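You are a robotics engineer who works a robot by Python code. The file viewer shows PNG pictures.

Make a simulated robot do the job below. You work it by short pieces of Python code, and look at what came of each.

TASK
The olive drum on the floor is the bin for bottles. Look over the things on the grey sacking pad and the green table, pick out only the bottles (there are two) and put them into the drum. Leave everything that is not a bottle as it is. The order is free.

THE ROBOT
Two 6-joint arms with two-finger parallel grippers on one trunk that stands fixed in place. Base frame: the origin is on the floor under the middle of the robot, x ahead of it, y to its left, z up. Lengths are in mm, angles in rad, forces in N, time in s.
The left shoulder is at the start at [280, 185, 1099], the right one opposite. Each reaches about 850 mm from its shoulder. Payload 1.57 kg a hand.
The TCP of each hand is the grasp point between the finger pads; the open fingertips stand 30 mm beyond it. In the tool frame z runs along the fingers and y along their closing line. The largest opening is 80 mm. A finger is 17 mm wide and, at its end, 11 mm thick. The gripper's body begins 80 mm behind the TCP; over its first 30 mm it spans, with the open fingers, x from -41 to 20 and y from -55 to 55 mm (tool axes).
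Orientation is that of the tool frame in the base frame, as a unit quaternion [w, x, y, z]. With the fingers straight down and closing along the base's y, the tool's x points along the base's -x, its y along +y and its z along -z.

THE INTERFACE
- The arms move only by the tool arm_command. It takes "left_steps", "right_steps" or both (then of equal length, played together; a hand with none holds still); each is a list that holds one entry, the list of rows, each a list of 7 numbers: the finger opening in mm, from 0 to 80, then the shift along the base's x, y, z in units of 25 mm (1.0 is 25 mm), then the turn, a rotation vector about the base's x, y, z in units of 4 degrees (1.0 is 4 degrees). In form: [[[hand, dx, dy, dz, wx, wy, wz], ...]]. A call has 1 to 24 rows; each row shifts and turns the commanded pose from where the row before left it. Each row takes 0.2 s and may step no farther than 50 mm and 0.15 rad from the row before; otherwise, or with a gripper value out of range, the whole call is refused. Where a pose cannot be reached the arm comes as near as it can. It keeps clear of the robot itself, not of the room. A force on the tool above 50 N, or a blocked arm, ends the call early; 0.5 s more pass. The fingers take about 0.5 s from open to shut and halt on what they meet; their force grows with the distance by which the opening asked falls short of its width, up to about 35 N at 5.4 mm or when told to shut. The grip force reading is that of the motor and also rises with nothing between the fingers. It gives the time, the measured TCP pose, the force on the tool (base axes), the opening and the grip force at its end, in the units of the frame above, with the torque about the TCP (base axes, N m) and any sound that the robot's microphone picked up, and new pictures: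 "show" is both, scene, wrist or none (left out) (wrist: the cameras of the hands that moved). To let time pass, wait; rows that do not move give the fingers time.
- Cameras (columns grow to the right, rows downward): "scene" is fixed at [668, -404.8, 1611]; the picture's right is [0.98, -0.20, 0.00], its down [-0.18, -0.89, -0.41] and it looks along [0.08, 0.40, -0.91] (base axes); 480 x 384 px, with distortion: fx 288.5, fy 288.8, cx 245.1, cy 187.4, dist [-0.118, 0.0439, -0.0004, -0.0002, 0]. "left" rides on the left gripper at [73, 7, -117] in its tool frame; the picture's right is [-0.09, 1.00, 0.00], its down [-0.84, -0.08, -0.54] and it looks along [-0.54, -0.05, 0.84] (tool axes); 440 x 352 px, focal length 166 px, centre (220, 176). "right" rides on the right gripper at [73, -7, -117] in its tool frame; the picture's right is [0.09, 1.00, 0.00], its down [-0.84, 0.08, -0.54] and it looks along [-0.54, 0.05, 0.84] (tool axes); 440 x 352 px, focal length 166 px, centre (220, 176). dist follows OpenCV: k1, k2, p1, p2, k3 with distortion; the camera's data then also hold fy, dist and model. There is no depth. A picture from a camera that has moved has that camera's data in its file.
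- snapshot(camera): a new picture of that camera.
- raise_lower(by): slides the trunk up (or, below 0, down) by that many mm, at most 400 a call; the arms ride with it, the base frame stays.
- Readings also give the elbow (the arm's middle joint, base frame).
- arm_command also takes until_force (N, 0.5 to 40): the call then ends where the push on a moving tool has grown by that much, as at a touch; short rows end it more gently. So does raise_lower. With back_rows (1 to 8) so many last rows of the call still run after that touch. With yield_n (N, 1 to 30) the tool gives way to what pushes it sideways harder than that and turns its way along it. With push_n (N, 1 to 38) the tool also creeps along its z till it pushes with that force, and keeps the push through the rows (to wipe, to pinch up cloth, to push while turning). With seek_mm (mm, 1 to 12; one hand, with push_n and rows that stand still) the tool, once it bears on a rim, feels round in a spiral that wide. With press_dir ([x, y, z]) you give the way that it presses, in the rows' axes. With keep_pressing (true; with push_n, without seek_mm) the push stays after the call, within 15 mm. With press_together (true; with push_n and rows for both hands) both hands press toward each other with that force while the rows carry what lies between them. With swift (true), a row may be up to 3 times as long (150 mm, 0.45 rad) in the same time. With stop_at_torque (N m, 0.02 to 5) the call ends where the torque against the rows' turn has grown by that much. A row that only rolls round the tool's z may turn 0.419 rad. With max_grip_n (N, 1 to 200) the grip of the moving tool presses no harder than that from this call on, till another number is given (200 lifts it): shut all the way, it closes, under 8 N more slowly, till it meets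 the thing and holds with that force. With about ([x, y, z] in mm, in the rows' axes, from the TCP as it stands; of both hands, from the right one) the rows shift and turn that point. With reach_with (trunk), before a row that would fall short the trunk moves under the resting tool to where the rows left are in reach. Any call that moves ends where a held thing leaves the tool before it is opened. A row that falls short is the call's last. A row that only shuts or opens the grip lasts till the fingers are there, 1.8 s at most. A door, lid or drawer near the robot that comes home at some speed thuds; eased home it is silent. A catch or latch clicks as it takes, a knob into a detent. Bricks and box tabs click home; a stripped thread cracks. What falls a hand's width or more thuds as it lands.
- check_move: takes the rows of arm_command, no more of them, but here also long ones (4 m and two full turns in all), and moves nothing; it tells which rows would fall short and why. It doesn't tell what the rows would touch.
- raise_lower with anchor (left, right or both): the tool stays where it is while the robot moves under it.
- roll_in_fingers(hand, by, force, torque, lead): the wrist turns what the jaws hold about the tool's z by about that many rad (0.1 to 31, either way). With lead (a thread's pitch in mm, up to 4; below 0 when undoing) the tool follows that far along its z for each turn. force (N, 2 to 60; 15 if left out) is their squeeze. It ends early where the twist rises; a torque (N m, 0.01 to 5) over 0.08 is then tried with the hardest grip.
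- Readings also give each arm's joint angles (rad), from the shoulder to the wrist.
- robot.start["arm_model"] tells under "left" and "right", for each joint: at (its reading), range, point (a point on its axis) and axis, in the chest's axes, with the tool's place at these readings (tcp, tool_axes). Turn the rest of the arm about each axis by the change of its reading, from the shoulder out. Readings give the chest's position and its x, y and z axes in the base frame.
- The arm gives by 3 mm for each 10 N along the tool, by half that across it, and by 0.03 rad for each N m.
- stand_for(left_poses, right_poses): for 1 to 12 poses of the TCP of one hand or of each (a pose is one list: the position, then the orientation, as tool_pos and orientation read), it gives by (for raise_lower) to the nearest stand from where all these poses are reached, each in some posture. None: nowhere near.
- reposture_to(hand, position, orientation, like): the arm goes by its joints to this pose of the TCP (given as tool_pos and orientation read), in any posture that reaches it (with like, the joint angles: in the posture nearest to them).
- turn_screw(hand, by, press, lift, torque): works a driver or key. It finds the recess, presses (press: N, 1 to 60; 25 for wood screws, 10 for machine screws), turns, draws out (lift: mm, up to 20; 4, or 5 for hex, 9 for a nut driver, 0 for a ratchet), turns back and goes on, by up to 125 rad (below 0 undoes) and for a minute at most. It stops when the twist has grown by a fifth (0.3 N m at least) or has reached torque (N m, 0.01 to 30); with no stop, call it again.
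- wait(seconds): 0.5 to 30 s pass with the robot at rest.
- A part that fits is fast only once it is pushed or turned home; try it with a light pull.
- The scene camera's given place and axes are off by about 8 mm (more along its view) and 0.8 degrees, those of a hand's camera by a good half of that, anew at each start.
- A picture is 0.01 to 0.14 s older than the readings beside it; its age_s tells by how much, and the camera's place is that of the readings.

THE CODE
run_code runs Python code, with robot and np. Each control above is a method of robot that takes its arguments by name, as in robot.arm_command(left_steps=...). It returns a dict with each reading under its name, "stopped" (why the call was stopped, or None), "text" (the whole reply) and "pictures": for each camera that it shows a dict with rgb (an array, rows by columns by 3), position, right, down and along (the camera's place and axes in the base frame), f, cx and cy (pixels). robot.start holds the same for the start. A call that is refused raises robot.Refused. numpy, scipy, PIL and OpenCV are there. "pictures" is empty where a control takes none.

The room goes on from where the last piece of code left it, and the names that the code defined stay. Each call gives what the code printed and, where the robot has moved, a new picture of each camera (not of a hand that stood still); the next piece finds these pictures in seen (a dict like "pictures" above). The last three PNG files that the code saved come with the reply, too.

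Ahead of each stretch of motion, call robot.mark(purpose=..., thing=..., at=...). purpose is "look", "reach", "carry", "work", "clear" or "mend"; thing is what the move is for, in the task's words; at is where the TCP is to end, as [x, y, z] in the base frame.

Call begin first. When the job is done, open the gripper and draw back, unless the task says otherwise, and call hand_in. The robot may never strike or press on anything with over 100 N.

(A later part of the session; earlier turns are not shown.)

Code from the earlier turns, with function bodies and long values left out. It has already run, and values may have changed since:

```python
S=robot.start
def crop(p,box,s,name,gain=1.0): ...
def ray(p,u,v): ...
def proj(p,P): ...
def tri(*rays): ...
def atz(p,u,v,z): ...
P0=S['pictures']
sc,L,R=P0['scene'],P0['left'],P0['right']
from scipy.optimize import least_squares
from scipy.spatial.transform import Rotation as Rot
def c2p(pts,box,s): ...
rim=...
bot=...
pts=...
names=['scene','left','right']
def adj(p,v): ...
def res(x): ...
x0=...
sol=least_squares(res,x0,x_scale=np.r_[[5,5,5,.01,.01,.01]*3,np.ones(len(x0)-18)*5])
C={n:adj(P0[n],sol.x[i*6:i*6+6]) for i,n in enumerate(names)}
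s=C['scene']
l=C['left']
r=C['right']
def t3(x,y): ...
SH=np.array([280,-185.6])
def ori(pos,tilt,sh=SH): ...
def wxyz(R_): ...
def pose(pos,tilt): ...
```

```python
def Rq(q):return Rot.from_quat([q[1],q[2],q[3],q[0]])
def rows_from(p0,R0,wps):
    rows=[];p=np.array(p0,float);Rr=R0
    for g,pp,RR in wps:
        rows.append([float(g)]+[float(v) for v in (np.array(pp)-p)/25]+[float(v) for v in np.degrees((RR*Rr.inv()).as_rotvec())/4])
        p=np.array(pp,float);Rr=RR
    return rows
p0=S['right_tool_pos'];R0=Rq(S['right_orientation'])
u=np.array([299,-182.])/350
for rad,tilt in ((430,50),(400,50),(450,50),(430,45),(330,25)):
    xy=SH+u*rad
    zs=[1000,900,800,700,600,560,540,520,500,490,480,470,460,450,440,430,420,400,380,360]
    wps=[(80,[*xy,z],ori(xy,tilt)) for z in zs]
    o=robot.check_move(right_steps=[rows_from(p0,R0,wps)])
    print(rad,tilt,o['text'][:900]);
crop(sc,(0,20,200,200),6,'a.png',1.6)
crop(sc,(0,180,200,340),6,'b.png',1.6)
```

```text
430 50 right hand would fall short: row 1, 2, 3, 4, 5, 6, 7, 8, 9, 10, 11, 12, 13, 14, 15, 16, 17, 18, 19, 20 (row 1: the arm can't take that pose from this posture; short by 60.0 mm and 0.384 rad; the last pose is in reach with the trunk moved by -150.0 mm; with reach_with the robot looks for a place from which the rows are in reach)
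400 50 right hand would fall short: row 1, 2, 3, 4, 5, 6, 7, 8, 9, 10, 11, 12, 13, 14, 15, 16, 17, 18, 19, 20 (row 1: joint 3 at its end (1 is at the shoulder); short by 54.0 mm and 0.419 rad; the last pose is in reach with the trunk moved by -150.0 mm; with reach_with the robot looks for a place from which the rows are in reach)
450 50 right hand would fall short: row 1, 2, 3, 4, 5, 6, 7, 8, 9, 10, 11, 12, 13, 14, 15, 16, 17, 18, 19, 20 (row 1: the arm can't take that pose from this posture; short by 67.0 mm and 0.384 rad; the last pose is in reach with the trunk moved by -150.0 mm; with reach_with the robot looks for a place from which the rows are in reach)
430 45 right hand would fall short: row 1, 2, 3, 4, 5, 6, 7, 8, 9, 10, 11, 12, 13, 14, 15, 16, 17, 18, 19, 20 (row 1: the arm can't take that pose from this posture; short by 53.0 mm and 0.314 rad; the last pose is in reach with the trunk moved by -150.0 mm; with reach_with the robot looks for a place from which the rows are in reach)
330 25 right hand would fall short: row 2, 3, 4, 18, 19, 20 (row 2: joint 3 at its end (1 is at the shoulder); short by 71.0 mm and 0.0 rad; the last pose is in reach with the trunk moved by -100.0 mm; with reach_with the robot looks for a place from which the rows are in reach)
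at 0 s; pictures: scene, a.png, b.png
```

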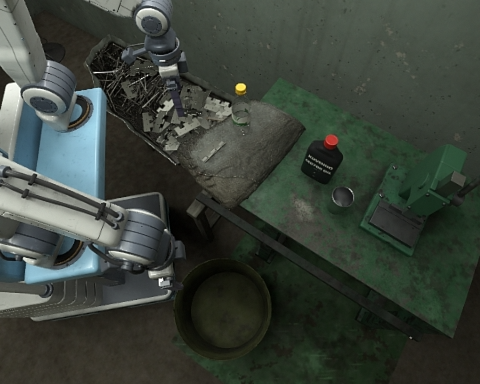

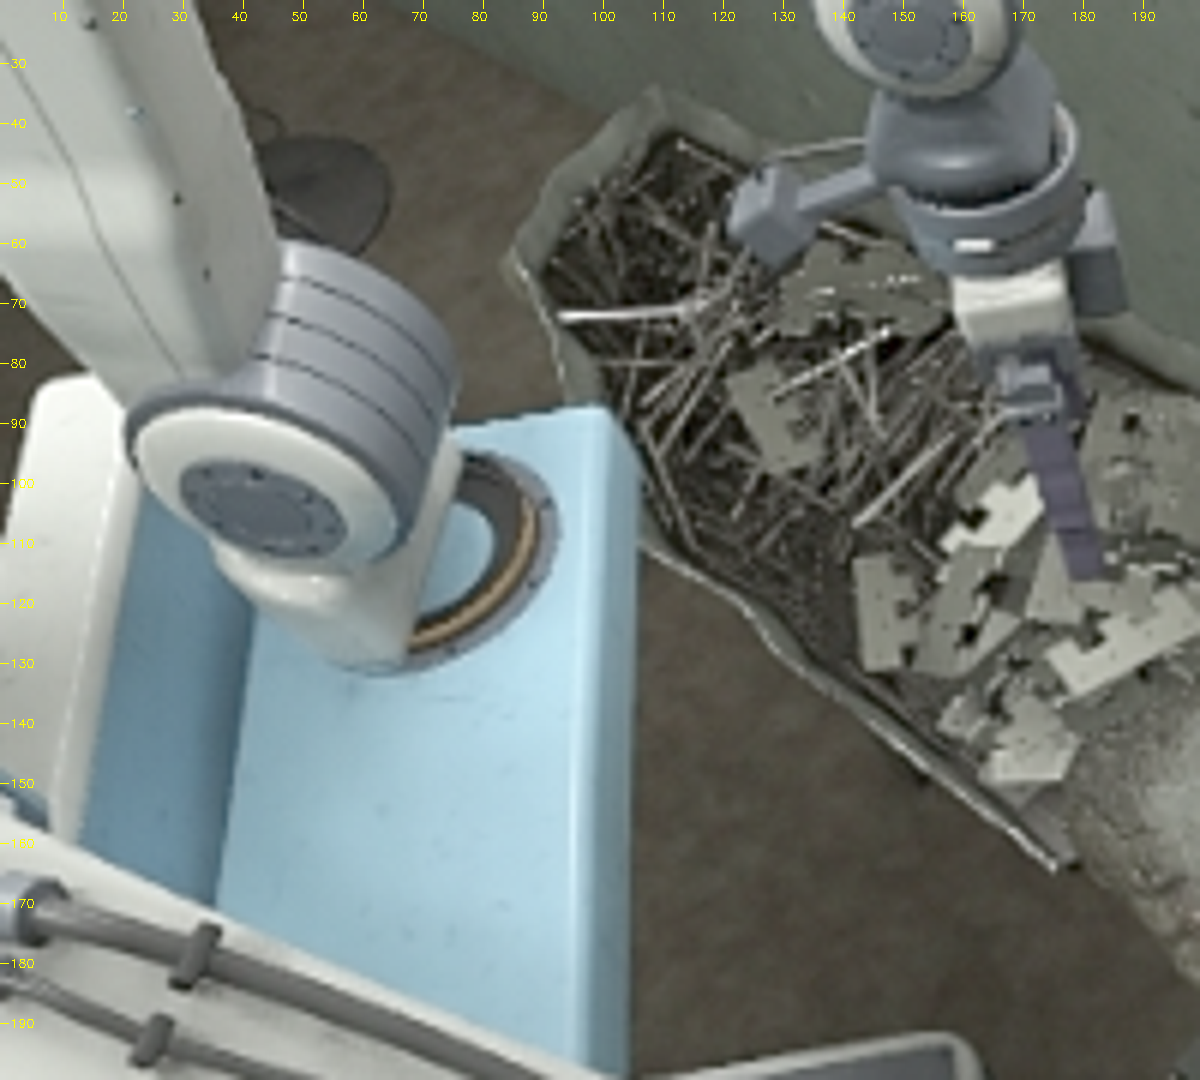

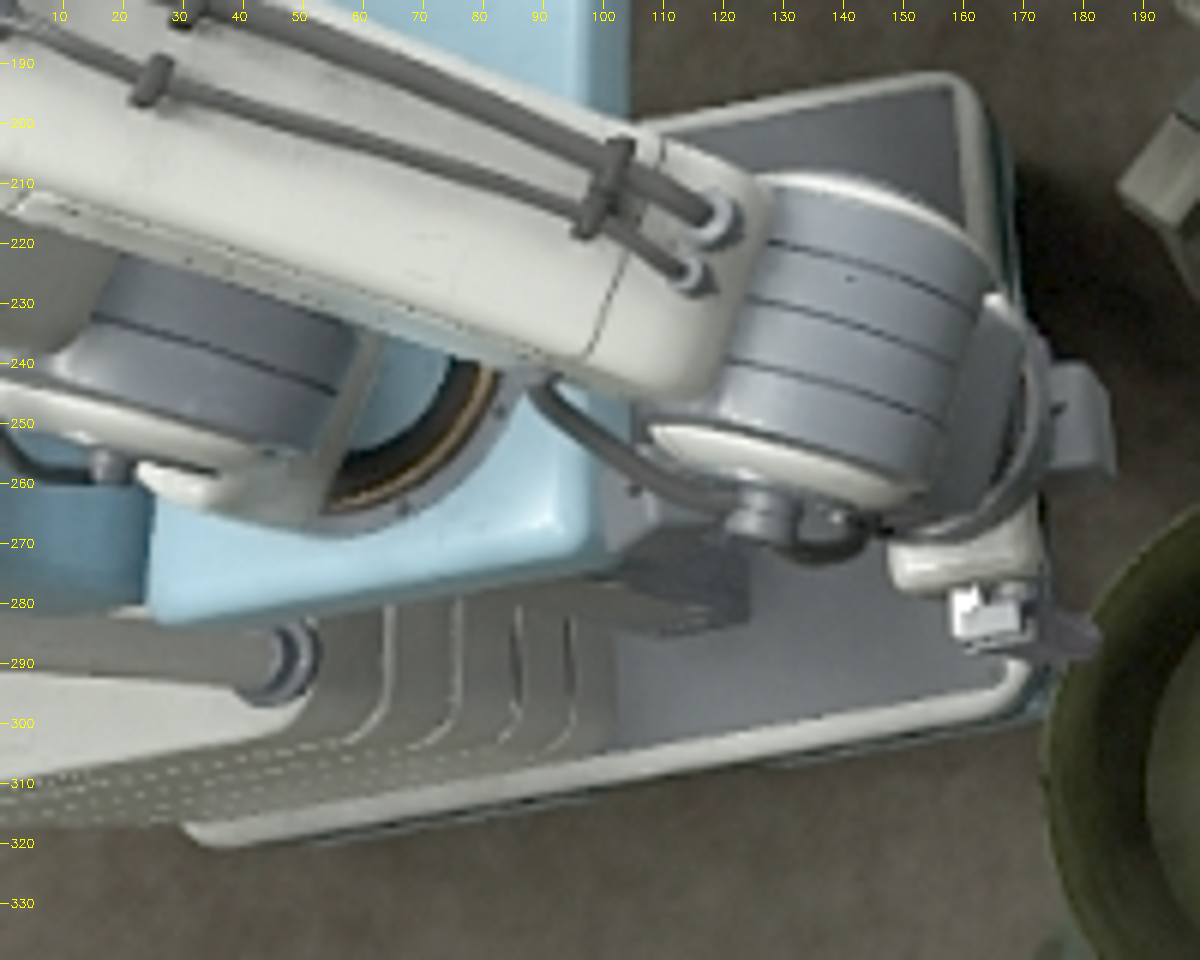

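```python
def planar(rad,z,tilt,shz=1098.5):
    t=np.radians(tilt);w=np.array([rad-225*np.sin(t),z+225*np.cos(t)-shz]);d=np.linalg.norm(w)
    a,b=330.5,293.6
    if d>a+b:return ('far',d)
    ang=np.arctan2(w[0],w[1]);A=np.arccos((a*a+d*d-b*b)/(2*a*d));B=np.arccos((b*b+d*d-a*a)/(2*b*d))
    q2=ang-A-0.1074;q4=A+B+0.228;q6=np.pi-t-q2-q4
    return dict(d=round(d),q=np.round([q2,q4,q6],2),w=(w+[0,shz]).round(),e=np.round([a*np.sin(ang-A),shz+a*np.cos(ang-A)]))
for rad,tilt in ((430,50),(400,50),(450,50),(430,47),(330,25),(350,30)):
    xy=SH+u*rad
    zs=[600,560,540,520,500,490,480,470,460,450,440,430,420,410,400,390,380]
    wps=[(80,[*(SH+u*520),1000],ori(xy,tilt)),(80,[*(SH+u*500),800],ori(xy,tilt))]+[(80,[*xy,z],ori(xy,tilt)) for z in zs]
    o=robot.check_move(right_steps=[rows_from(p0,R0,wps)])
    print(rad,tilt,o['text'][:400]);
print({i+3:z for i,z in enumerate(zs)})
for uv in ((107,111),(122,121),(135,134),(150,145),(176,164)):print(atz(s,*uv,690))
print([atz(s,*uv,990) for uv in((100,87.5),(97,272),(96,170))],[atz(s,105,170,z) for z in (920,940,960)])
print(planar(755,875,50),planar(612,960,30,850),planar(612,1010,30,850),planar(440,255,50,850))
```

```text
430 50 right hand would fall short: row 1, 2, 3, 4, 5, 6, 7, 8, 9, 10, 11, 12, 13, 14, 15, 16, 17, 18, 19 (row 1: the arm can't take that pose from this posture; short by 81.0 mm and 0.332 rad; the last pose is in reach with the trunk moved by -150.0 mm; with reach_with the robot looks for a place from which the rows are in reach)
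400 50 right hand would fall short: row 1, 2, 3, 4, 5, 6, 7, 8, 9, 10, 11, 12, 13, 14, 15, 16, 17, 18, 19 (row 1: the arm can't take that pose from this posture; short by 81.0 mm and 0.332 rad; the last pose is in reach with the trunk moved by -150.0 mm; with reach_with the robot looks for a place from which the rows are in reach)
450 50 right hand would fall short: row 1, 2, 3, 4, 5, 6, 7, 8, 9, 10, 11, 12, 13, 14, 15, 16, 17, 18, 19 (row 1: the arm can't take that pose from this posture; short by 81.0 mm and 0.332 rad; the last pose is in reach with the trunk moved by -100.0 mm; with reach_with the robot looks for a place from which the rows are in reach)
430 47 right hand would fall short: row 1, 2, 3, 4, 5, 6, 7, 8, 9, 10, 11, 12, 13, 14, 15, 16, 17, 18, 19 (row 1: the arm can't take that pose from this posture; short by 69.0 mm and 0.262 rad; the last pose is in reach with the trunk moved by -100.0 mm; with reach_with the robot looks for a place from which the rows are in reach)
330 25 right hand would fall short: row 15, 16, 17, 18, 19 (row 15: the arm would meet the robot's body; short by 4.0 mm and 0.0 rad; the last pose is in reach with the trunk moved by -50.0 mm; with reach_with the robot looks for a place from which the rows are in reach)
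350 30 right hand would fall short: row 15, 16, 17, 18, 19 (row 15: the arm would meet the robot's body; short by 12.0 mm and 0.0 rad; the last pose is in reach with the trunk moved by -100.0 mm; with reach_with the robot looks for a place from which the rows are in reach)
{3: 600, 4: 560, 5: 540, 6: 520, 7: 500, 8: 490, 9: 480, 10: 470, 11: 460, 12: 450, 13: 440, 14: 430, 15: 420, 16: 410, 17: 400, 18: 390, 19: 380}
[252.522 441.562 690.   ]
[315.515 375.567 690.   ]
[366.864 300.444 690.   ]
[423.14  237.111 690.   ]
[513.988 134.921 690.   ]
[array([363.823, 259.164, 990.   ]), array([ 365.844, -270.383,  990.   ]), array([361.792, -17.434, 990.   ])] [array([353.39 ,  21.149, 920.   ]), array([362.436,   8.765, 940.   ]), array([371.482,  -3.619, 960.   ])]
{'d': 588, 'q': array([1.28, 0.91, 0.08]), 'w': array([ 583., 1020.]), 'e': array([ 325., 1160.])} {'d': 585, 'q': array([0.58, 0.94, 1.1 ]), 'w': array([ 500., 1155.]), 'e': array([ 210., 1105.])} {'d': 613, 'q': array([0.67, 0.61, 1.34]), 'w': array([ 500., 1205.]), 'e': array([ 231., 1087.])} {'d': 524, 'q': array([ 1.96,  1.38, -1.07]), 'w': array([268., 400.]), 'e': array([290., 692.])}
at 0 s; pictures: scene
```

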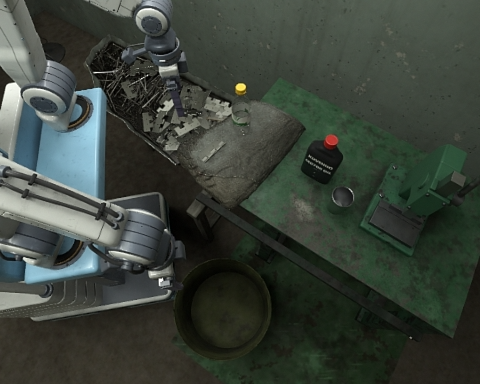

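```python
AM=S['arm_model'];IDX=[0,1,3,4,5,6]
def fk(q,hand='right',chest=(280,-0.6,1098.5)):
    m=AM[hand];T=np.eye(4);pts_=[]
    for k,i in enumerate(IDX):
        a=np.array(m['axis'][i]);a/=np.linalg.norm(a);p=np.array(m['point'][i])
        pts_.append(T[:3,:3]@p+T[:3,3]+chest)
        Rm=Rot.from_rotvec(a*(q[k]-m['at'][i])).as_matrix();E=np.eye(4);E[:3,:3]=Rm;E[:3,3]=p-Rm@p;T=T@E
    return T[:3,:3]@m['tcp']+T[:3,3]+chest,Rot.from_matrix(T[:3,:3]@np.array(m['tool_axes']).T),pts_
def ik(p,R_,q0,hand='right',chest=(280,-0.6,1098.5)):
    def f(q):
        pp,RR,_=fk(q,hand,chest);return np.r_[(pp-p)/200,(RR*R_.inv()).as_rotvec()]
    o=least_squares(f,q0);return o.x,np.sqrt(2*o.cost)*200
def O(az,tilt):return Rot.from_euler('z',az,degrees=True)*Rot.from_euler('y',180-tilt,degrees=True)
from scipy.interpolate import PchipInterpolator,CubicSpline
def path(keys,vmax=42,wmax=0.13,ramp=3,end_slow=True,n=None):
    """keys: [x,y,z,az,tilt,grip]; smooth curve, trapezoid speed"""
    K=np.array(keys,float)
    d=np.r_[0,np.cumsum(np.maximum(np.linalg.norm(np.diff(K[:,:3],axis=0),axis=1),1))]
    f=PchipInterpolator(d,K);ss=np.linspace(0,d[-1],400);X=f(ss)
    Rs=[O(x[3],x[4]) for x in X]
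    c=np.r_[0,np.cumsum([max(np.linalg.norm(X[i+1,:3]-X[i,:3])/vmax,(Rs[i+1]*Rs[i].inv()).magnitude()/wmax) for i in range(399)])]
    m=n or 1
    while True:
        i=np.arange(m)+0.6
        v=np.minimum(1,i/ramp)
        if end_slow:v=np.minimum(v,i[::-1]/ramp)
        if n or v.sum()>=c[-1]:break
        m+=1
    return f(np.interp(np.cumsum(v)/v.sum()*c[-1],c,ss))
def wps_of(X):return [(x[5],x[:3],O(x[3],x[4])) for x in X]
def sim(X,q,chestz=1098.5,hand='right',show=True):
    for x in X:
        qn,e=ik(x[:3],O(x[3],x[4]),q,hand,(280,-0.6,chestz));P=fk(qn,hand,(280,-0.6,chestz))[2]
        if show:print(x.round(),qn.round(2),'dq',abs(qn-q).max().round(2),'err',round(e,1),'elb',P[2].round(),'wr',P[4].round())
        q=qn
    return q
q0=np.array(S['right_joint angles'])[IDX]
capB=np.array([1015,16,869.])
for az,daz in ((36,15),(-6,-80)):
    tl=51;zt=O(az,tl).apply([0,0,1]);G=capB-12*zt;PG=G-85*zt
    print('=== az',az)
    X=path([[*p0,0,0,80],[760,(-286+PG[1])/2,975,az*0.7,28,80],[*PG,az,tl,80],[*G,az,tl,80]]);q=sim(X,q0)
    D=np.array([579,-367])+80*np.array([np.cos(np.radians(daz)),np.sin(np.radians(daz))])
    print('carry')
    X=path([[*G,az,tl,0],[*(G+[-20,-15,110]),az,tl,0],[800,-230,980,az*.6+daz*.4,tl,0],[D[0]+30,D[1]-20,850,daz,tl,0],[*D,620,daz,tl,0],[*D,530,daz,tl,0]]);q=sim(X,q)
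```

```text
-359.  880.   16.   51.    0.] [ 0.72  0.79  2.21  2.04  0.82 -2.98] dq 0.12 err 0.0 elb [ 473. -356. 1305.] wr [ 530. -406. 1022.]
[ 684. -366.  842.   15.   51.    0.] [ 0.76  0.9   2.2   2.09  0.87 -3.1 ] dq 0.12 err 0.0 elb [ 482. -380. 1274.] wr [ 515. -411.  984.]
[ 675. -363.  802.   15.   51.    0.] [ 0.78  1.03  2.17  2.14  0.92 -3.21] dq 0.13 err 0.0 elb [ 494. -396. 1237.] wr [ 506. -409.  944.]
[ 668. -359.  761.   15.   51.    0.] [ 0.78  1.16  2.12  2.19  0.97 -3.29] dq 0.13 err 0.0 elb [ 504. -408. 1196.] wr [ 499. -404.  903.]
[ 662. -354.  720.   15.   51.    0.] [ 0.78  1.29  2.05  2.22  1.   -3.35] dq 0.13 err 0.0 elb [ 510. -416. 1155.] wr [ 494. -399.  862.]
[ 659. -349.  679.   15.   51.    0.] [ 0.78  1.42  1.96  2.24  1.02 -3.38] dq 0.13 err 0.0 elb [ 514. -419. 1113.] wr [ 490. -395.  821.]
[ 657. -347.  638.   15.   51.    0.] [ 0.78  1.55  1.84  2.24  1.03 -3.39] dq 0.13 err 0.0 elb [ 514. -418. 1071.] wr [ 488. -392.  780.]
[ 656. -346.  596.   15.   51.    0.] [ 0.78  1.67  1.7   2.23  1.02 -3.37] dq 0.14 err 0.0 elb [ 509. -413. 1030.] wr [ 487. -392.  738.]
[ 656. -346.  560.   15.   51.    0.] [ 0.78  1.78  1.55  2.22  1.   -3.34] dq 0.14 err 0.0 elb [ 503. -407.  995.] wr [ 487. -392.  702.]
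[ 656. -346.  538.   15.   51.    0.] [ 0.78  1.85  1.46  2.2   0.98 -3.32] dq 0.1 err 0.0 elb [ 497. -401.  973.] wr [ 487. -392.  680.]
[ 656. -346.  530.   15.   51.    0.] [ 0.78  1.88  1.42  2.19  0.97 -3.3 ] dq 0.04 err 0.0 elb [ 494. -399.  965.] wr [ 487. -392.  672.]
=== az -6
[ 544. -282. 1011.   -0.    1.   80.] [ 0.35  0.06  2.34  0.01  0.74 -0.36] dq 0.02 err 0.0 elb [ 330. -204. 1425.] wr [ 541. -282. 1236.]
[ 562. -271. 1008.   -1.    3.   80.] [ 0.3   0.07  2.32  0.02  0.69 -0.31] dq 0.05 err 0.0 elb [ 337. -203. 1424.] wr [ 550. -270. 1233.]
[ 591. -252. 1004.   -1.    7.   80.] [ 0.23  0.11  2.3   0.04  0.62 -0.24] dq 0.08 err 0.0 elb [ 350. -202. 1421.] wr [ 565. -251. 1228.]
[ 624. -230.  999.   -2.   11.   80.] [ 0.14  0.16  2.27  0.04  0.53 -0.14] dq 0.1 err 0.0 elb [ 366. -198. 1417.] wr [ 582. -229. 1220.]
[ 656. -207.  994.   -3.   15.   80.] [ 0.06  0.22  2.23  0.01  0.44 -0.03] dq 0.12 err 0.0 elb [ 385. -192. 1412.] wr [ 599. -205. 1212.]
[ 689. -185.  989.   -3.   19.   80.] [-0.01  0.28  2.18 -0.06  0.35  0.13] dq 0.15 err 0.0 elb [ 404. -184. 1405.] wr [ 616. -181. 1201.]
[ 720. -161.  983.   -4.   23.   80.] [-0.08  0.35  2.12 -0.21  0.28  0.34] dq 0.21 err 0.0 elb [ 424. -173. 1396.] wr [ 633. -156. 1190.]
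[ 752. -137.  977.   -4.   27.   80.] [-0.15  0.42  2.06 -0.45  0.23  0.64] dq 0.3 err 0.0 elb [ 444. -161. 1384.] wr [ 650. -130. 1177.]
[ 782. -112.  971.   -4.   31.   80.] [-0.21  0.49  1.98 -0.81  0.2   1.05] dq 0.41 err 0.0 elb [ 463. -146. 1371.] wr [ 666. -103. 1163.]
[809. -83. 966.  -5.  35.  80.] [-0.28  0.57  1.91 -1.22  0.22  1.51] dq 0.45 err 0.0 elb [ 479. -129. 1356.] wr [ 679.  -72. 1149.]
[835. -53. 961.  -5.  40.  80.] [-0.34  0.65  1.82 -1.49  0.27  1.82] dq 0.31 err 0.0 elb [ 494. -110. 1339.] wr [ 691.  -40. 1133.]
[861. -24. 955.  -6.  44.  80.] [-0.39  0.74  1.71 -1.62  0.33  1.99] dq 0.16 err 0.0 elb [ 508.  -91. 1318.] wr [ 705.   -9. 1116.]
[890.   3. 947.  -6.  48.  80.] [-0.43  0.84  1.57 -1.65  0.39  2.04] dq 0.14 err 0.0 elb [ 523.  -73. 1292.] wr [ 724.   20. 1098.]
[923.  21. 937.  -6.  51.  80.] [-0.45  0.96  1.39 -1.6   0.42  1.97] dq 0.18 err 0.0 elb [ 541.  -61. 1259.] wr [ 750.   39. 1079.]
[959.  24. 919.  -6.  51.  80.] [-0.42  1.09  1.18 -1.44  0.41  1.78] dq 0.21 err 0.0 elb [ 560.  -59. 1220.] wr [ 785.   42. 1061.]
[985.  22. 897.  -6.  51.  80.] [-0.4   1.21  0.99 -1.29  0.4   1.6 ] dq 0.19 err 0.0 elb [ 575.  -60. 1181.] wr [ 811.   40. 1038.]
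[1000.   19.  882.   -6.   51.   80.] [-0.39  1.3   0.85 -1.17  0.41  1.47] dq 0.14 err 0.0 elb [ 582.  -63. 1153.] wr [ 826.   37. 1024.]
[1006.   17.  877.   -6.   51.   80.] [-0.38  1.33  0.79 -1.12  0.41  1.41] dq 0.06 err 0.0 elb [ 584.  -64. 1141.] wr [ 832.   35. 1018.]
carry
[1005.   17.  885.   -6.   51.    0.] [-0.38  1.31  0.81 -1.11  0.42  1.4 ] dq 0.02 err 0.0 elb [ 583.  -64. 1148.] wr [ 831.   35. 1026.]
[1004.   16.  906.   -6.   51.    0.] [-0.38  1.26  0.85 -1.09  0.42  1.37] dq 0.06 err 0.0 elb [ 580.  -65. 1166.] wr [ 830.   34. 1048.]
[1000.   13.  942.   -6.   51.    0.] [-0.38  1.17  0.92 -1.04  0.43  1.32] dq 0.09 err 0.0 elb [ 574.  -69. 1195.] wr [ 826.   32. 1083.]
[991.   6. 981.  -6.  51.   0.] [-0.37  1.06  1.01 -1.01  0.44  1.28] dq 0.11 err 0.0 elb [ 562.  -75. 1230.] wr [ 817.   24. 1122.]
[964. -21. 986.  -8.  51.   0.] [-0.35  0.93  1.25 -1.25  0.4   1.55] dq 0.27 err 0.0 elb [ 547.  -87. 1266.] wr [ 791.    3. 1128.]
[938. -52. 986. -11.  51.   0.] [-0.33  0.85  1.43 -1.46  0.41  1.81] dq 0.26 err 0.0 elb [ 535.  -98. 1290.] wr [ 766.  -18. 1127.]
[912. -84. 985. -15.  51.   0.] [-0.31  0.78  1.58 -1.61  0.44  2.  ] dq 0.2 err 0.0 elb [ 524. -108. 1308.] wr [ 744.  -38. 1127.]
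[ 887. -117.  984.  -20.   51.    0.] [-0.28  0.72  1.71 -1.72  0.48  2.16] dq 0.15 err 0.0 elb [ 513. -118. 1323.] wr [ 722.  -58. 1126.]
[ 862. -149.  983.  -24.   51.    0.] [-0.25  0.67  1.82 -1.78  0.51  2.27] dq 0.12 err 0.0 elb [ 504. -129. 1335.] wr [ 702.  -78. 1125.]
[ 837. -182.  982.  -28.   51.    0.] [-0.21  0.62  1.92 -1.83  0.55  2.37] dq 0.1 err 0.0 elb [ 495. -139. 1345.] wr [ 684.  -98. 1124.]
[ 812. -214.  981.  -33.   51.    0.] [-0.17  0.58  2.01 -1.86  0.59  2.45] dq 0.09 err 0.0 elb [ 487. -149. 1353.] wr [ 666. -118. 1122.]
[ 788. -246.  978.  -38.   51.    0.] [-0.13  0.55  2.09 -1.88  0.62  2.52] dq 0.08 err 0.0 elb [ 481. -160. 1359.] wr [ 650. -138. 1120.]
[ 764. -279.  972.  -44.   51.    0.] [-0.08  0.55  2.15 -1.89  0.66  2.58] dq 0.07 err 0.0 elb [ 480. -170. 1361.] wr [ 638. -158. 1114.]
[ 741. -312.  963.  -50.   51.    0.] [-0.02  0.55  2.19 -1.9   0.69  2.65] dq 0.06 err 0.0 elb [ 483. -181. 1360.] wr [ 628. -179. 1105.]
[ 719. -345.  952.  -56.   51.    0.] [ 0.04  0.57  2.22 -1.91  0.72  2.71] dq 0.06 err 0.0 elb [ 488. -194. 1355.] wr [ 621. -200. 1093.]
[ 697. -376.  938.  -62.   51.    0.] [ 0.11  0.61  2.23 -1.92  0.75  2.78] dq 0.07 err 0.0 elb [ 496. -209. 1347.] wr [ 615. -222. 1079.]
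[ 676. -407.  921.  -68.   51.    0.] [ 0.18  0.66  2.23 -1.93  0.78  2.84] dq 0.07 err 0.0 elb [ 506. -226. 1336.] wr [ 611. -245. 1063.]
[ 655. -435.  901.  -74.   51.    0.] [ 0.25  0.72  2.22 -1.94  0.8   2.9 ] dq 0.07 err 0.0 elb [ 517. -245. 1321.] wr [ 606. -267. 1042.]
[ 635. -459.  874.  -79.   51.    0.] [ 0.31  0.81  2.2  -1.98  0.83  2.99] dq 0.08 err 0.0 elb [ 530. -265. 1300.] wr [ 600. -287. 1016.]
[ 619. -465.  838.  -80.   51.    0.] [ 0.34  0.92  2.19 -2.06  0.88  3.11] dq 0.12 err 0.0 elb [ 547. -279. 1270.] wr [ 589. -293.  979.]
[ 610. -462.  798.  -80.   51.    0.] [ 0.33  1.05  2.17 -2.13  0.93  3.22] dq 0.13 err 0.0 elb [ 565. -285. 1233.] wr [ 580. -290.  940.]
[ 604. -457.  758.  -80.   51.    0.] [ 0.33  1.17  2.11 -2.17  0.97  3.3 ] dq 0.13 err 0.0 elb [ 580. -287. 1193.] wr [ 573. -285.  900.]
[ 599. -452.  718.  -80.   51.    0.] [ 0.32  1.3   2.04 -2.19  1.    3.35] dq 0.13 err 0.0 elb [ 590. -287. 1152.] wr [ 568. -280.  859.]
[ 595. -448.  677.  -80.   51.    0.] [ 0.31  1.43  1.94 -2.19  1.01  3.38] dq 0.13 err 0.0 elb [ 595. -286. 1111.] wr [ 565. -276.  819.]
[ 593. -446.  636.  -80.   51.    0.] [ 0.3   1.55  1.82 -2.19  1.01  3.39] dq 0.12 err 0.0 elb [ 594. -284. 1070.] wr [ 563. -274.  778.]
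[ 593. -446.  595.  -80.   51.    0.] [ 0.3   1.67  1.68 -2.18  1.    3.37] dq 0.14 err 0.0 elb [ 588. -282. 1029.] wr [ 563. -274.  737.]
[ 593. -446.  560.  -80.   51.    0.] [ 0.3   1.78  1.54 -2.16  0.98  3.34] dq 0.14 err 0.0 elb [ 579. -279.  995.] wr [ 563. -274.  702.]
[ 593. -446.  538.  -80.   51.    0.] [ 0.3   1.85  1.44 -2.15  0.97  3.31] dq 0.1 err 0.0 elb [ 572. -276.  973.] wr [ 563. -274.  680.]
[ 593. -446.  530.  -80.   51.    0.] [ 0.3   1.88  1.41 -2.14  0.96  3.3 ] dq 0.04 err 0.0 elb [ 569. -275.  965.] wr [ 563. -274.  672.]
at 0 s; pictures: none, as the robot has not moved
```

```python
az0=np.degrees(np.arctan2(p0[1]-SH[1],p0[0]-SH[0]));print(az0)
def pol(rad,az,z,tilt,g=80):return [SH[0]+rad*np.cos(np.radians(az)),SH[1]+rad*np.sin(np.radians(az)),z,az,tilt,g]
X=np.array([pol(276+t*244,az0,1011,50*t) for t in np.linspace(0,1,20)])
print(robot.check_move(right_steps=[rows_from(p0,R0,wps_of(X))])['text'])
q=sim(X,q0)
X=np.array([pol(276,az0,1011,0),pol(400,-31,1000,15),pol(420,-31,800,15)]+[pol(400,-31,z,25) for z in np.linspace(750,450,16)])
print(robot.check_move(right_steps=[rows_from(p0,R0,wps_of(X))])['text'])
q=sim(X,q0)
```

```text
-21.300955148205922
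every row is in reach
[ 537. -286. 1011.  -21.    0.   80.] [0.37 0.05 2.34 0.   0.75 0.  ] dq 0.37 err 0.0 elb [ 328. -204. 1425.] wr [ 537. -286. 1236.]
[ 549. -291. 1011.  -21.    3.   80.] [0.37 0.06 2.33 0.   0.7  0.  ] dq 0.05 err 0.0 elb [ 330. -205. 1425.] wr [ 539. -287. 1236.]
[ 561. -295. 1011.  -21.    5.   80.] [0.37 0.06 2.33 0.   0.66 0.  ] dq 0.05 err 0.0 elb [ 333. -206. 1424.] wr [ 542. -288. 1235.]
[ 573. -300. 1011.  -21.    8.   80.] [0.37 0.07 2.32 0.   0.61 0.  ] dq 0.05 err 0.0 elb [ 336. -207. 1424.] wr [ 544. -289. 1234.]
[ 585. -305. 1011.  -21.   11.   80.] [0.37 0.08 2.31 0.   0.56 0.  ] dq 0.05 err 0.0 elb [ 339. -209. 1423.] wr [ 547. -290. 1232.]
[ 597. -309. 1011.  -21.   13.   80.] [0.37 0.1  2.31 0.   0.51 0.  ] dq 0.05 err 0.0 elb [ 342. -210. 1422.] wr [ 549. -291. 1230.]
[ 609. -314. 1011.  -21.   16.   80.] [ 0.37  0.11  2.3  -0.    0.45  0.  ] dq 0.05 err 0.0 elb [ 346. -211. 1421.] wr [ 552. -292. 1227.]
[ 621. -319. 1011.  -21.   18.   80.] [ 0.37  0.12  2.3  -0.    0.4   0.  ] dq 0.05 err 0.0 elb [ 351. -213. 1420.] wr [ 555. -293. 1224.]
[ 633. -323. 1011.  -21.   21.   80.] [ 0.37  0.14  2.29 -0.    0.34  0.  ] dq 0.06 err 0.0 elb [ 356. -215. 1419.] wr [ 558. -294. 1221.]
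[ 645. -328. 1011.  -21.   24.   80.] [ 0.37  0.16  2.29 -0.    0.28  0.  ] dq 0.06 err 0.0 elb [ 361. -217. 1418.] wr [ 561. -295. 1217.]
[ 657. -333. 1011.  -21.   26.   80.] [ 0.37  0.18  2.28 -0.    0.23  0.  ] dq 0.06 err 0.0 elb [ 366. -219. 1416.] wr [ 564. -296. 1213.]
[ 669. -337. 1011.  -21.   29.   80.] [ 0.37  0.2   2.27 -0.    0.17  0.  ] dq 0.06 err 0.0 elb [ 372. -222. 1414.] wr [ 567. -298. 1208.]
[ 681. -342. 1011.  -21.   32.   80.] [ 0.37  0.22  2.26 -0.    0.11  0.  ] dq 0.06 err 0.0 elb [ 379. -224. 1412.] wr [ 571. -299. 1203.]
[ 693. -347. 1011.  -21.   34.   80.] [ 0.37  0.24  2.26 -0.    0.05  0.  ] dq 0.06 err 0.0 elb [ 386. -227. 1409.] wr [ 575. -301. 1197.]
[ 705. -351. 1011.  -21.   37.   80.] [ 0.37  0.27  2.25  0.   -0.02 -0.  ] dq 0.06 err 0.0 elb [ 393. -230. 1406.] wr [ 579. -302. 1191.]
[ 717. -356. 1011.  -21.   39.   80.] [ 0.37  0.29  2.24  0.   -0.08 -0.  ] dq 0.06 err 0.0 elb [ 400. -232. 1403.] wr [ 583. -304. 1185.]
[ 729. -361. 1011.  -21.   42.   80.] [ 0.37  0.32  2.22  0.   -0.14 -0.  ] dq 0.06 err 0.0 elb [ 408. -236. 1399.] wr [ 588. -306. 1178.]
[ 741. -365. 1011.  -21.   45.   80.] [ 0.37  0.35  2.21  0.   -0.2  -0.  ] dq 0.06 err 0.0 elb [ 416. -239. 1395.] wr [ 593. -308. 1171.]
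[ 753. -370. 1011.  -21.   47.   80.] [ 0.37  0.38  2.19  0.   -0.26 -0.  ] dq 0.06 err 0.0 elb [ 425. -242. 1390.] wr [ 598. -310. 1163.]
[ 764. -374. 1011.  -21.   50.   80.] [ 0.37  0.41  2.18  0.   -0.32 -0.  ] dq 0.06 err 0.0 elb [ 433. -245. 1385.] wr [ 604. -312. 1156.]
every row is in reach
[ 537. -286. 1011.  -21.    0.   80.] [0.37 0.05 2.34 0.   0.75 0.  ] dq 0.37 err 0.0 elb [ 328. -204. 1425.] wr [ 537. -286. 1236.]
[ 623. -392. 1000.  -31.   15.   80.] [ 0.54  0.26  2.14 -0.    0.48  0.  ] dq 0.27 err 0.0 elb [ 381. -246. 1407.] wr [ 573. -362. 1217.]
[ 640. -402.  800.  -31.   15.   80.] [ 0.54  0.83  2.1   0.   -0.05 -0.  ] dq 0.57 err 0.0 elb [ 508. -323. 1295.] wr [ 590. -372. 1017.]
[ 623. -392.  750.  -31.   25.   80.] [ 0.54  1.    2.23  0.   -0.52 -0.  ] dq 0.47 err 0.0 elb [ 533. -338. 1247.] wr [ 541. -343.  954.]
[ 623. -392.  730.  -31.   25.   80.] [ 0.54  1.06  2.2   0.   -0.56 -0.  ] dq 0.07 err 0.0 elb [ 541. -342. 1228.] wr [ 541. -343.  934.]
[ 623. -392.  710.  -31.   25.   80.] [ 0.54  1.13  2.16  0.   -0.58 -0.  ] dq 0.07 err 0.0 elb [ 547. -346. 1207.] wr [ 541. -343.  914.]
[ 623. -392.  690.  -31.   25.   80.] [ 0.54  1.19  2.12  0.   -0.6  -0.  ] dq 0.06 err 0.0 elb [ 553. -350. 1187.] wr [ 541. -343.  894.]
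[ 623. -392.  670.  -31.   25.   80.] [ 0.54  1.26  2.07  0.   -0.62 -0.  ] dq 0.06 err 0.0 elb [ 557. -352. 1167.] wr [ 541. -343.  874.]
[ 623. -392.  650.  -31.   25.   80.] [ 0.54  1.32  2.02  0.   -0.63 -0.  ] dq 0.06 err 0.0 elb [ 560. -354. 1147.] wr [ 541. -343.  854.]
[ 623. -392.  630.  -31.   25.   80.] [ 0.54  1.38  1.97  0.   -0.64 -0.  ] dq 0.06 err 0.0 elb [ 562. -355. 1126.] wr [ 541. -343.  834.]
[ 623. -392.  610.  -31.   25.   80.] [ 0.54  1.44  1.91  0.   -0.64 -0.  ] dq 0.06 err 0.0 elb [ 563. -356. 1106.] wr [ 541. -343.  814.]
[ 623. -392.  590.  -31.   25.   80.] [ 0.54  1.5   1.85  0.   -0.64 -0.  ] dq 0.06 err 0.0 elb [ 563. -356. 1086.] wr [ 541. -343.  794.]
[ 623. -392.  570.  -31.   25.   80.] [ 0.54  1.56  1.78  0.   -0.64 -0.  ] dq 0.06 err 0.0 elb [ 562. -355. 1067.] wr [ 541. -343.  774.]
[ 623. -392.  550.  -31.   25.   80.] [ 0.54  1.62  1.72  0.   -0.63 -0.  ] dq 0.07 err 0.0 elb [ 560. -354. 1047.] wr [ 541. -343.  754.]
[ 623. -392.  530.  -31.   25.   80.] [ 0.54  1.68  1.64  0.   -0.62 -0.  ] dq 0.07 err 0.0 elb [ 557. -352. 1027.] wr [ 541. -343.  734.]
[ 623. -392.  510.  -31.   25.   80.] [ 0.54  1.74  1.56  0.   -0.6  -0.  ] dq 0.08 err 0.0 elb [ 552. -349. 1007.] wr [ 541. -343.  714.]
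[ 623. -392.  490.  -31.   25.   80.] [ 0.54  1.81  1.48  0.   -0.58 -0.  ] dq 0.08 err 0.0 elb [ 547. -346.  987.] wr [ 541. -343.  694.]
[ 623. -392.  470.  -31.   25.   80.] [ 0.54  1.87  1.39  0.   -0.55 -0.  ] dq 0.09 err 0.0 elb [ 540. -342.  968.] wr [ 541. -343.  674.]
[ 623. -392.  450.  -31.   25.   80.] [ 0.54  1.94  1.29  0.   -0.52 -0.  ] dq 0.1 err 0.0 elb [ 532. -337.  947.] wr [ 541. -343.  654.]
at 0 s; pictures: scene
```

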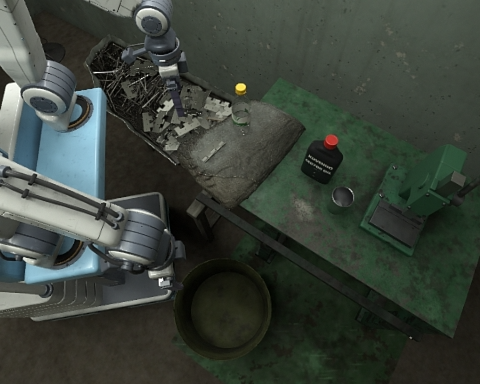

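```python
robot.mark(purpose='reach',thing='black motor oil bottle',at=[1006,14,877])
o=robot.raise_lower(by=-260,anchor='both')
print(o['text'])
```

```text
t: 4.2
left_tool_pos: [595.0, 130.8, 1055.1]
left_orientation: [0.001, -0.001, 1.0, 0.0]
left_wrist_force: [-0.6, 1.1, 0.1]
left_wrist_torque: [-0.01, 0.01, -0.02]
left_gripper_width: 80.1
left_gripper_force: 0.0
left_joint angles: [-0.171, 0.042, 0.0, 1.253, 0.0, 1.847, 0.171]
left_elbow: [328.5, 176.7, 1168.2]
right_tool_pos: [537.4, -285.8, 1012.4]
right_orientation: [0.0, 0.0, 1.0, 0.0]
right_wrist_force: [0.2, -0.4, 0.1]
right_wrist_torque: [0.0, -0.03, 0.0]
right_gripper_width: 80.0
right_gripper_force: 0.1
right_joint angles: [0.374, -0.134, 0.0, 1.597, 0.0, 1.681, -0.374]
right_elbow: [271.6, -180.4, 1170.6]
trunk travel left (down, up): [-434.0, 556.0]
chest position: [280.6, -0.0, 840.7]
chest axes: [[1.0, 0.0, -0.0001], [0.0, 1.0, 0.0], [0.0001, 0.0, 1.0]]
at 4 s; pictures: scene
```

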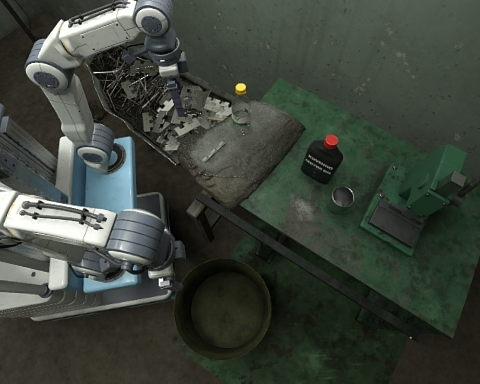

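```python
SH=np.array([280.6,-185.0]);CZ=840.7
def azof(p):return np.degrees(np.arctan2(p[1]-SH[1],p[0]-SH[0]))
def st(o,h='right'):return np.array(o[h+'_tool_pos']),Rq(o[h+'_orientation']),np.array(o[h+'_joint angles'])[IDX]
p,Rr,q=st(o)
az=azof(capB);tl=52;zt=O(az,tl).apply([0,0,1]);G=capB-12*zt;PG=G-80*zt
X=path([[*p,0,0,80],[760,-95,995,8,30,80],[*PG,az,tl,80]])
sim(X,q,CZ)
rows=rows_from(p,Rr,wps_of(X))
c=robot.check_move(right_steps=[rows]);print(c['text'])
if 'every row' in c['text']:
    robot.mark(purpose='reach',thing='black motor oil bottle',at=[float(v) for v in G])
    o=robot.arm_command(right_steps=[rows],show='both');cmd=X[-1].copy()
    print(o['text'],cmd)
    P1=o['pictures']
    crop(P1['right'],(150,10,300,180),6,'a.png',1.5)
    crop(P1['scene'],(250,90,380,220),8,'b.png',1.4)
```

```text
[ 543. -280. 1012.    0.    1.   80.] [ 0.35 -0.14  1.6   0.    1.66 -0.35] dq 0.03 err 0.0 elb [ 271. -182. 1171.] wr [ 540. -280. 1237.]
[ 557. -265. 1012.    1.    3.   80.] [ 0.29 -0.13  1.6   0.01  1.63 -0.3 ] dq 0.06 err 0.0 elb [ 272. -183. 1171.] wr [ 546. -265. 1237.]
[ 580. -241. 1012.    1.    6.   80.] [ 0.2  -0.12  1.59  0.02  1.56 -0.22] dq 0.09 err 0.0 elb [ 275. -185. 1171.] wr [ 556. -241. 1235.]
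[ 608. -214. 1010.    2.   10.   80.] [ 0.1  -0.1   1.58  0.03  1.48 -0.14] dq 0.1 err 0.0 elb [ 283. -186. 1171.] wr [ 569. -215. 1232.]
[ 637. -187. 1008.    3.   14.   80.] [ 0.02 -0.06  1.57  0.02  1.4  -0.08] dq 0.09 err 0.0 elb [ 295. -186. 1171.] wr [ 583. -191. 1226.]
[ 667. -162. 1006.    5.   18.   80.] [-0.06 -0.02  1.54  0.01  1.31 -0.02] dq 0.09 err 0.0 elb [ 309. -184. 1170.] wr [ 598. -168. 1220.]
[ 697. -138. 1002.    6.   22.   80.] [-0.12  0.03  1.51 -0.01  1.21  0.02] dq 0.09 err 0.0 elb [ 325. -180. 1168.] wr [ 613. -147. 1211.]
[ 729. -116.  999.    7.   26.   80.] [-0.16  0.09  1.48 -0.02  1.12  0.05] dq 0.09 err 0.0 elb [ 343. -175. 1165.] wr [ 631. -127. 1201.]
[761. -94. 995.   8.  30.  80.] [-0.2   0.15  1.44 -0.04  1.02  0.07] dq 0.09 err 0.0 elb [ 363. -169. 1160.] wr [ 649. -110. 1189.]
[794. -75. 988.   9.  34.  80.] [-0.23  0.22  1.4  -0.05  0.92  0.08] dq 0.1 err 0.0 elb [ 384. -161. 1154.] wr [ 669.  -95. 1174.]
[827. -56. 978.  11.  38.  80.] [-0.25  0.29  1.36 -0.05  0.82  0.09] dq 0.11 err 0.0 elb [ 405. -154. 1145.] wr [ 690.  -82. 1155.]
[859. -40. 965.  12.  42.  80.] [-0.26  0.37  1.32 -0.05  0.71  0.08] dq 0.11 err 0.0 elb [ 428. -146. 1134.] wr [ 712.  -71. 1132.]
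[892. -24. 951.  13.  46.  80.] [-0.27  0.46  1.27 -0.05  0.61  0.06] dq 0.1 err 0.0 elb [ 452. -139. 1119.] wr [ 735.  -61. 1107.]
[921. -12. 937.  14.  49.  80.] [-0.27  0.54  1.21 -0.03  0.52  0.04] dq 0.08 err 0.0 elb [ 473. -132. 1104.] wr [ 756.  -55. 1084.]
[938.  -6. 929.  15.  51.  80.] [-0.27  0.6   1.17 -0.01  0.48  0.01] dq 0.05 err 0.0 elb [ 487. -129. 1092.] wr [ 769.  -51. 1070.]
[945.  -3. 926.  15.  52.  80.] [-0.27  0.62  1.15 -0.    0.46  0.  ] dq 0.02 err 0.0 elb [ 492. -127. 1088.] wr [ 774.  -50. 1064.]
every row is in reach
t: 7.9
left_tool_pos: [594.6, 130.5, 1055.3]
left_orientation: [0.001, -0.001, 1.0, 0.0]
left_wrist_force: [0.5, 0.2, 0.2]
left_wrist_torque: [0.01, 0.0, 0.0]
left_gripper_width: 80.1
left_gripper_force: 0.1
left_joint angles: [-0.171, 0.04, 0.0, 1.257, 0.0, 1.843, 0.171]
left_elbow: [328.5, 176.7, 1168.2]
right_tool_pos: [945.4, -3.2, 925.5]
right_orientation: [0.434, -0.12, 0.891, 0.06]
right_wrist_force: [-0.3, -0.2, 0.3]
right_wrist_torque: [-0.01, -0.03, -0.02]
right_gripper_width: 80.0
right_gripper_force: 0.1
right_joint angles: [-0.265, 0.62, 0.0, 1.148, 0.007, 0.468, -0.005]
right_elbow: [494.6, -126.0, 1089.9]
right joints allow a turn about the tool's z of: [2.967, -2.967]
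trunk travel left (down, up): [-434.0, 556.0]
chest position: [280.6, -0.0, 840.9]
chest axes: [[1.0, 0.0, -0.0001], [0.0, 1.0, 0.0], [0.0001, 0.0, 1.0]] [945.075  -3.138 925.641  15.307  52.     80.   ]
at 8 s; pictures: scene, right, a.png, b.png
```

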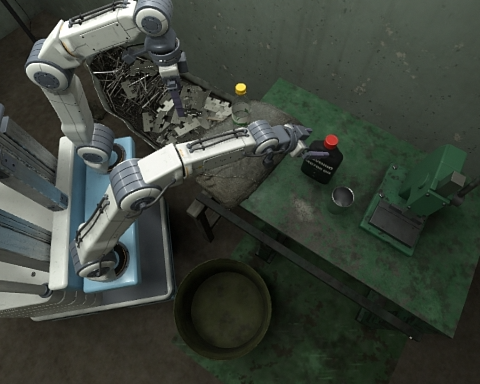

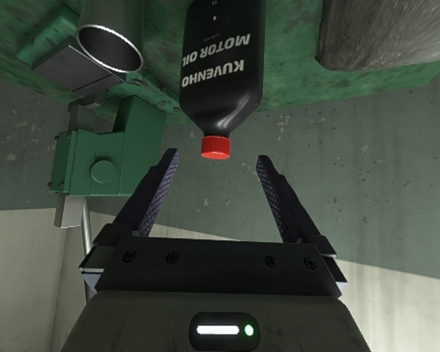

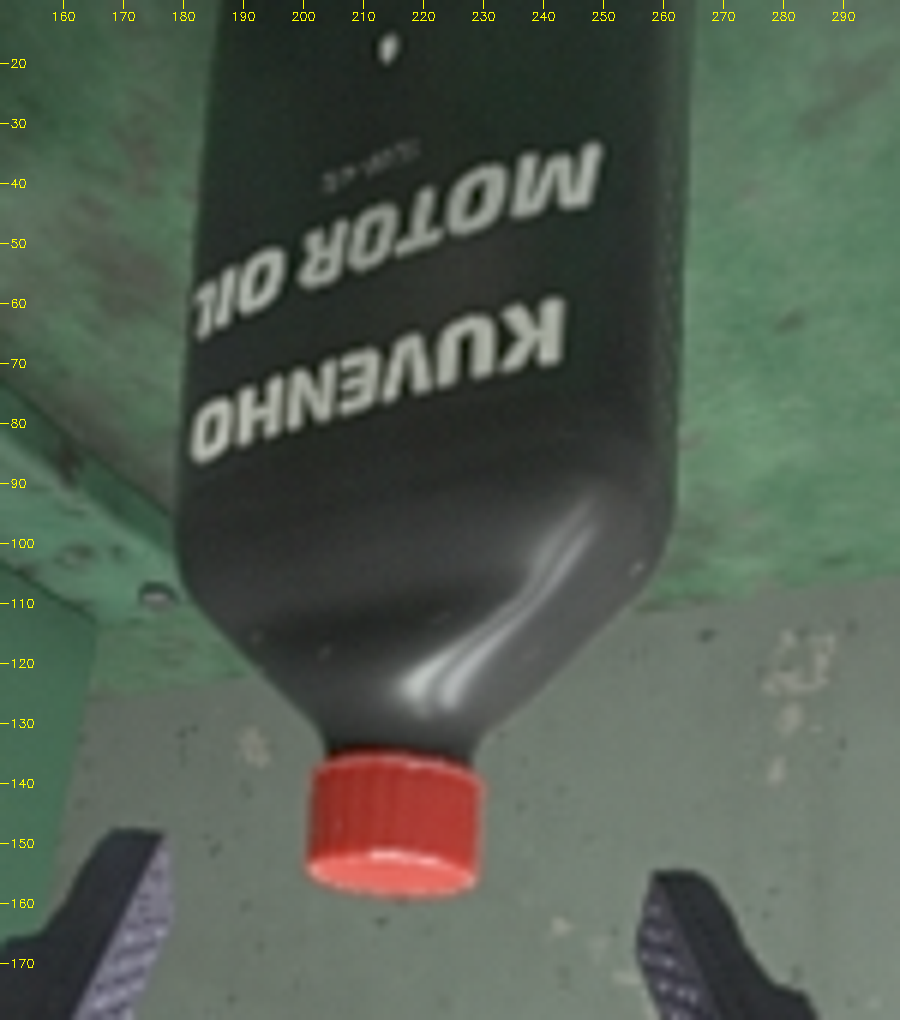

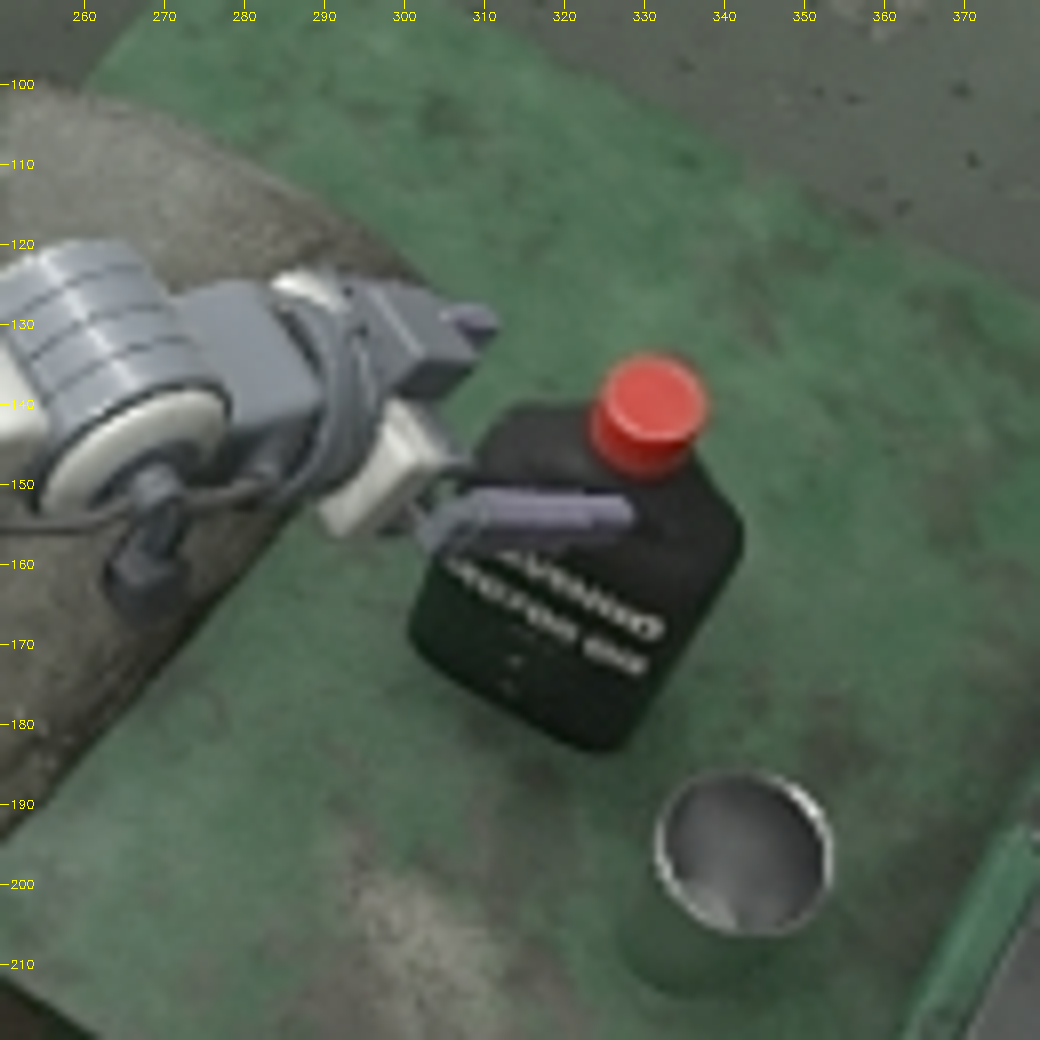

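```python
r1=P1['right']
for scn in (s,sc):
    T,e=tri(ray(scn,331.3,139.2),ray(r1,214.8,155.2));print(T,e)
T,e=tri(ray(s,331.3,139.2),ray(r1,214.8,155.2))
dep=(T-r1['position'])@r1['along'];print('dia',28.6*dep/166)
for dz in (0,-10,-20,-24,-30,-40):print(dz,proj(r1,T+[0,0,dz]))
p,Rr,q=st(o)
print('tool frame',Rr.inv().apply(T+[0,0,-12]-p))
for y in(-40,40):
    print('tip',[proj(r1,p+Rr.apply([x,y,30])) for x in (8.5,5,-5,-8.5)],proj(s,p+Rr.apply([0,y*45/40,30])),proj(sc,p+Rr.apply([0,y*45/40,30])))
print('tin',tri(ray(s,342.6,196),ray(r1,108,47)))
```

```text
[1007.822    9.119  896.111] [0.7, 0.7]
[1015.044   13.848  895.628] [2.2, 2.2]
dia 35.44984126990299
0 [[214.31  154.901]]
-10 [[214.906 147.028]]
-20 [[215.498 139.228]]
-24 [[215.733 136.128]]
-30 [[216.083 131.5  ]]
-40 [[216.664 123.844]]
tool frame [-6.51  -4.833 75.469]
tip [array([[178.325, 145.745]]), array([[178.476, 149.131]]), array([[178.89 , 158.386]]), array([[179.028, 161.485]])] [[328.587 152.67 ]] [[327.205 155.228]]
tip [array([[260.573, 152.9  ]]), array([[259.784, 156.125]]), array([[257.623, 164.945]]), array([[256.899, 167.902]])] [[311.866 129.134]] [[310.407 131.712]]
tin (array([1036.8  , -129.365,  773.164]), [2.6, 2.6])
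at 8 s; pictures: none, as the robot has not moved
```

```python
def go(X,check=True,left=None,**kw):
    global cmd,o
    rows=rows_from(cmd[:3],O(cmd[3],cmd[4]),wps_of(X))
    a=dict(right_steps=[rows])
    if left is not None:a['left_steps']=[left]
    if check:
        c=robot.check_move(**a)
        if 'every row' not in c['text']:
            print('NOT RUN',c['text']);return None
    o=robot.arm_command(**a,**kw);cmd=np.array(X[-1],float).copy()
    if o['stopped']:cmd[:3]=o['right_tool_pos']
    print({k:o[k] for k in o if k.startswith('right') or k in('stopped','t','chest position') or 'sound' in k or 'hear' in k})
    return o
capB=np.array([1010,12.5,885.]);az=azof(capB);zt=O(az,52).apply([0,0,1]);G=capB-10*zt
X=path([cmd,[*G,az,52,66]],vmax=25,ramp=2)
X=np.vstack([X,[*G,az,52,66],[*G,az,52,0]])
print(X)
robot.mark(purpose='reach',thing='black motor oil bottle',at=[float(v) for v in G])
go(X,show='both')
crop(o['pictures']['right'],(130,60,310,240),5,'a.png',1.5)
crop(o['pictures']['scene'],(250,90,380,220),7,'b.png',1.4)
```

```text
[[ 950.448   -1.865  922.408   15.292   52.      78.688]
 [ 964.778    1.53   913.787   15.253   52.      75.188]
 [ 982.69     5.773  903.011   15.204   52.      70.813]
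 [ 997.02     9.167  894.39    15.165   52.      67.313]
 [1002.394   10.44   891.157   15.151   52.      66.   ]
 [1002.394   10.44   891.157   15.151   52.      66.   ]
 [1002.394   10.44   891.157   15.151   52.       0.   ]]
{'stopped': None, 't': 9.7, 'right_tool_pos': [1002.7, 11.4, 892.1], 'right_orientation': [0.436, -0.12, 0.89, 0.058], 'right_wrist_force': [-0.2, 0.0, 0.9], 'right_mean force': [0.09, 0.31, 0.12], 'right_wrist_torque': [0.02, 0.0, 0.01], 'right_gripper_width': 38.4, 'right_gripper_force': 35.0, 'right_joint angles': [-0.265, 0.894, 0.0, 0.759, 0.003, 0.578, -0.007], 'right_elbow': [548.6, -111.8, 1015.8], "right joints allow a turn about the tool's z of": [2.967, -2.967], 'chest position': [280.5, -0.0, 840.9]}
at 10 s; pictures: scene, right, a.png, b.png
```

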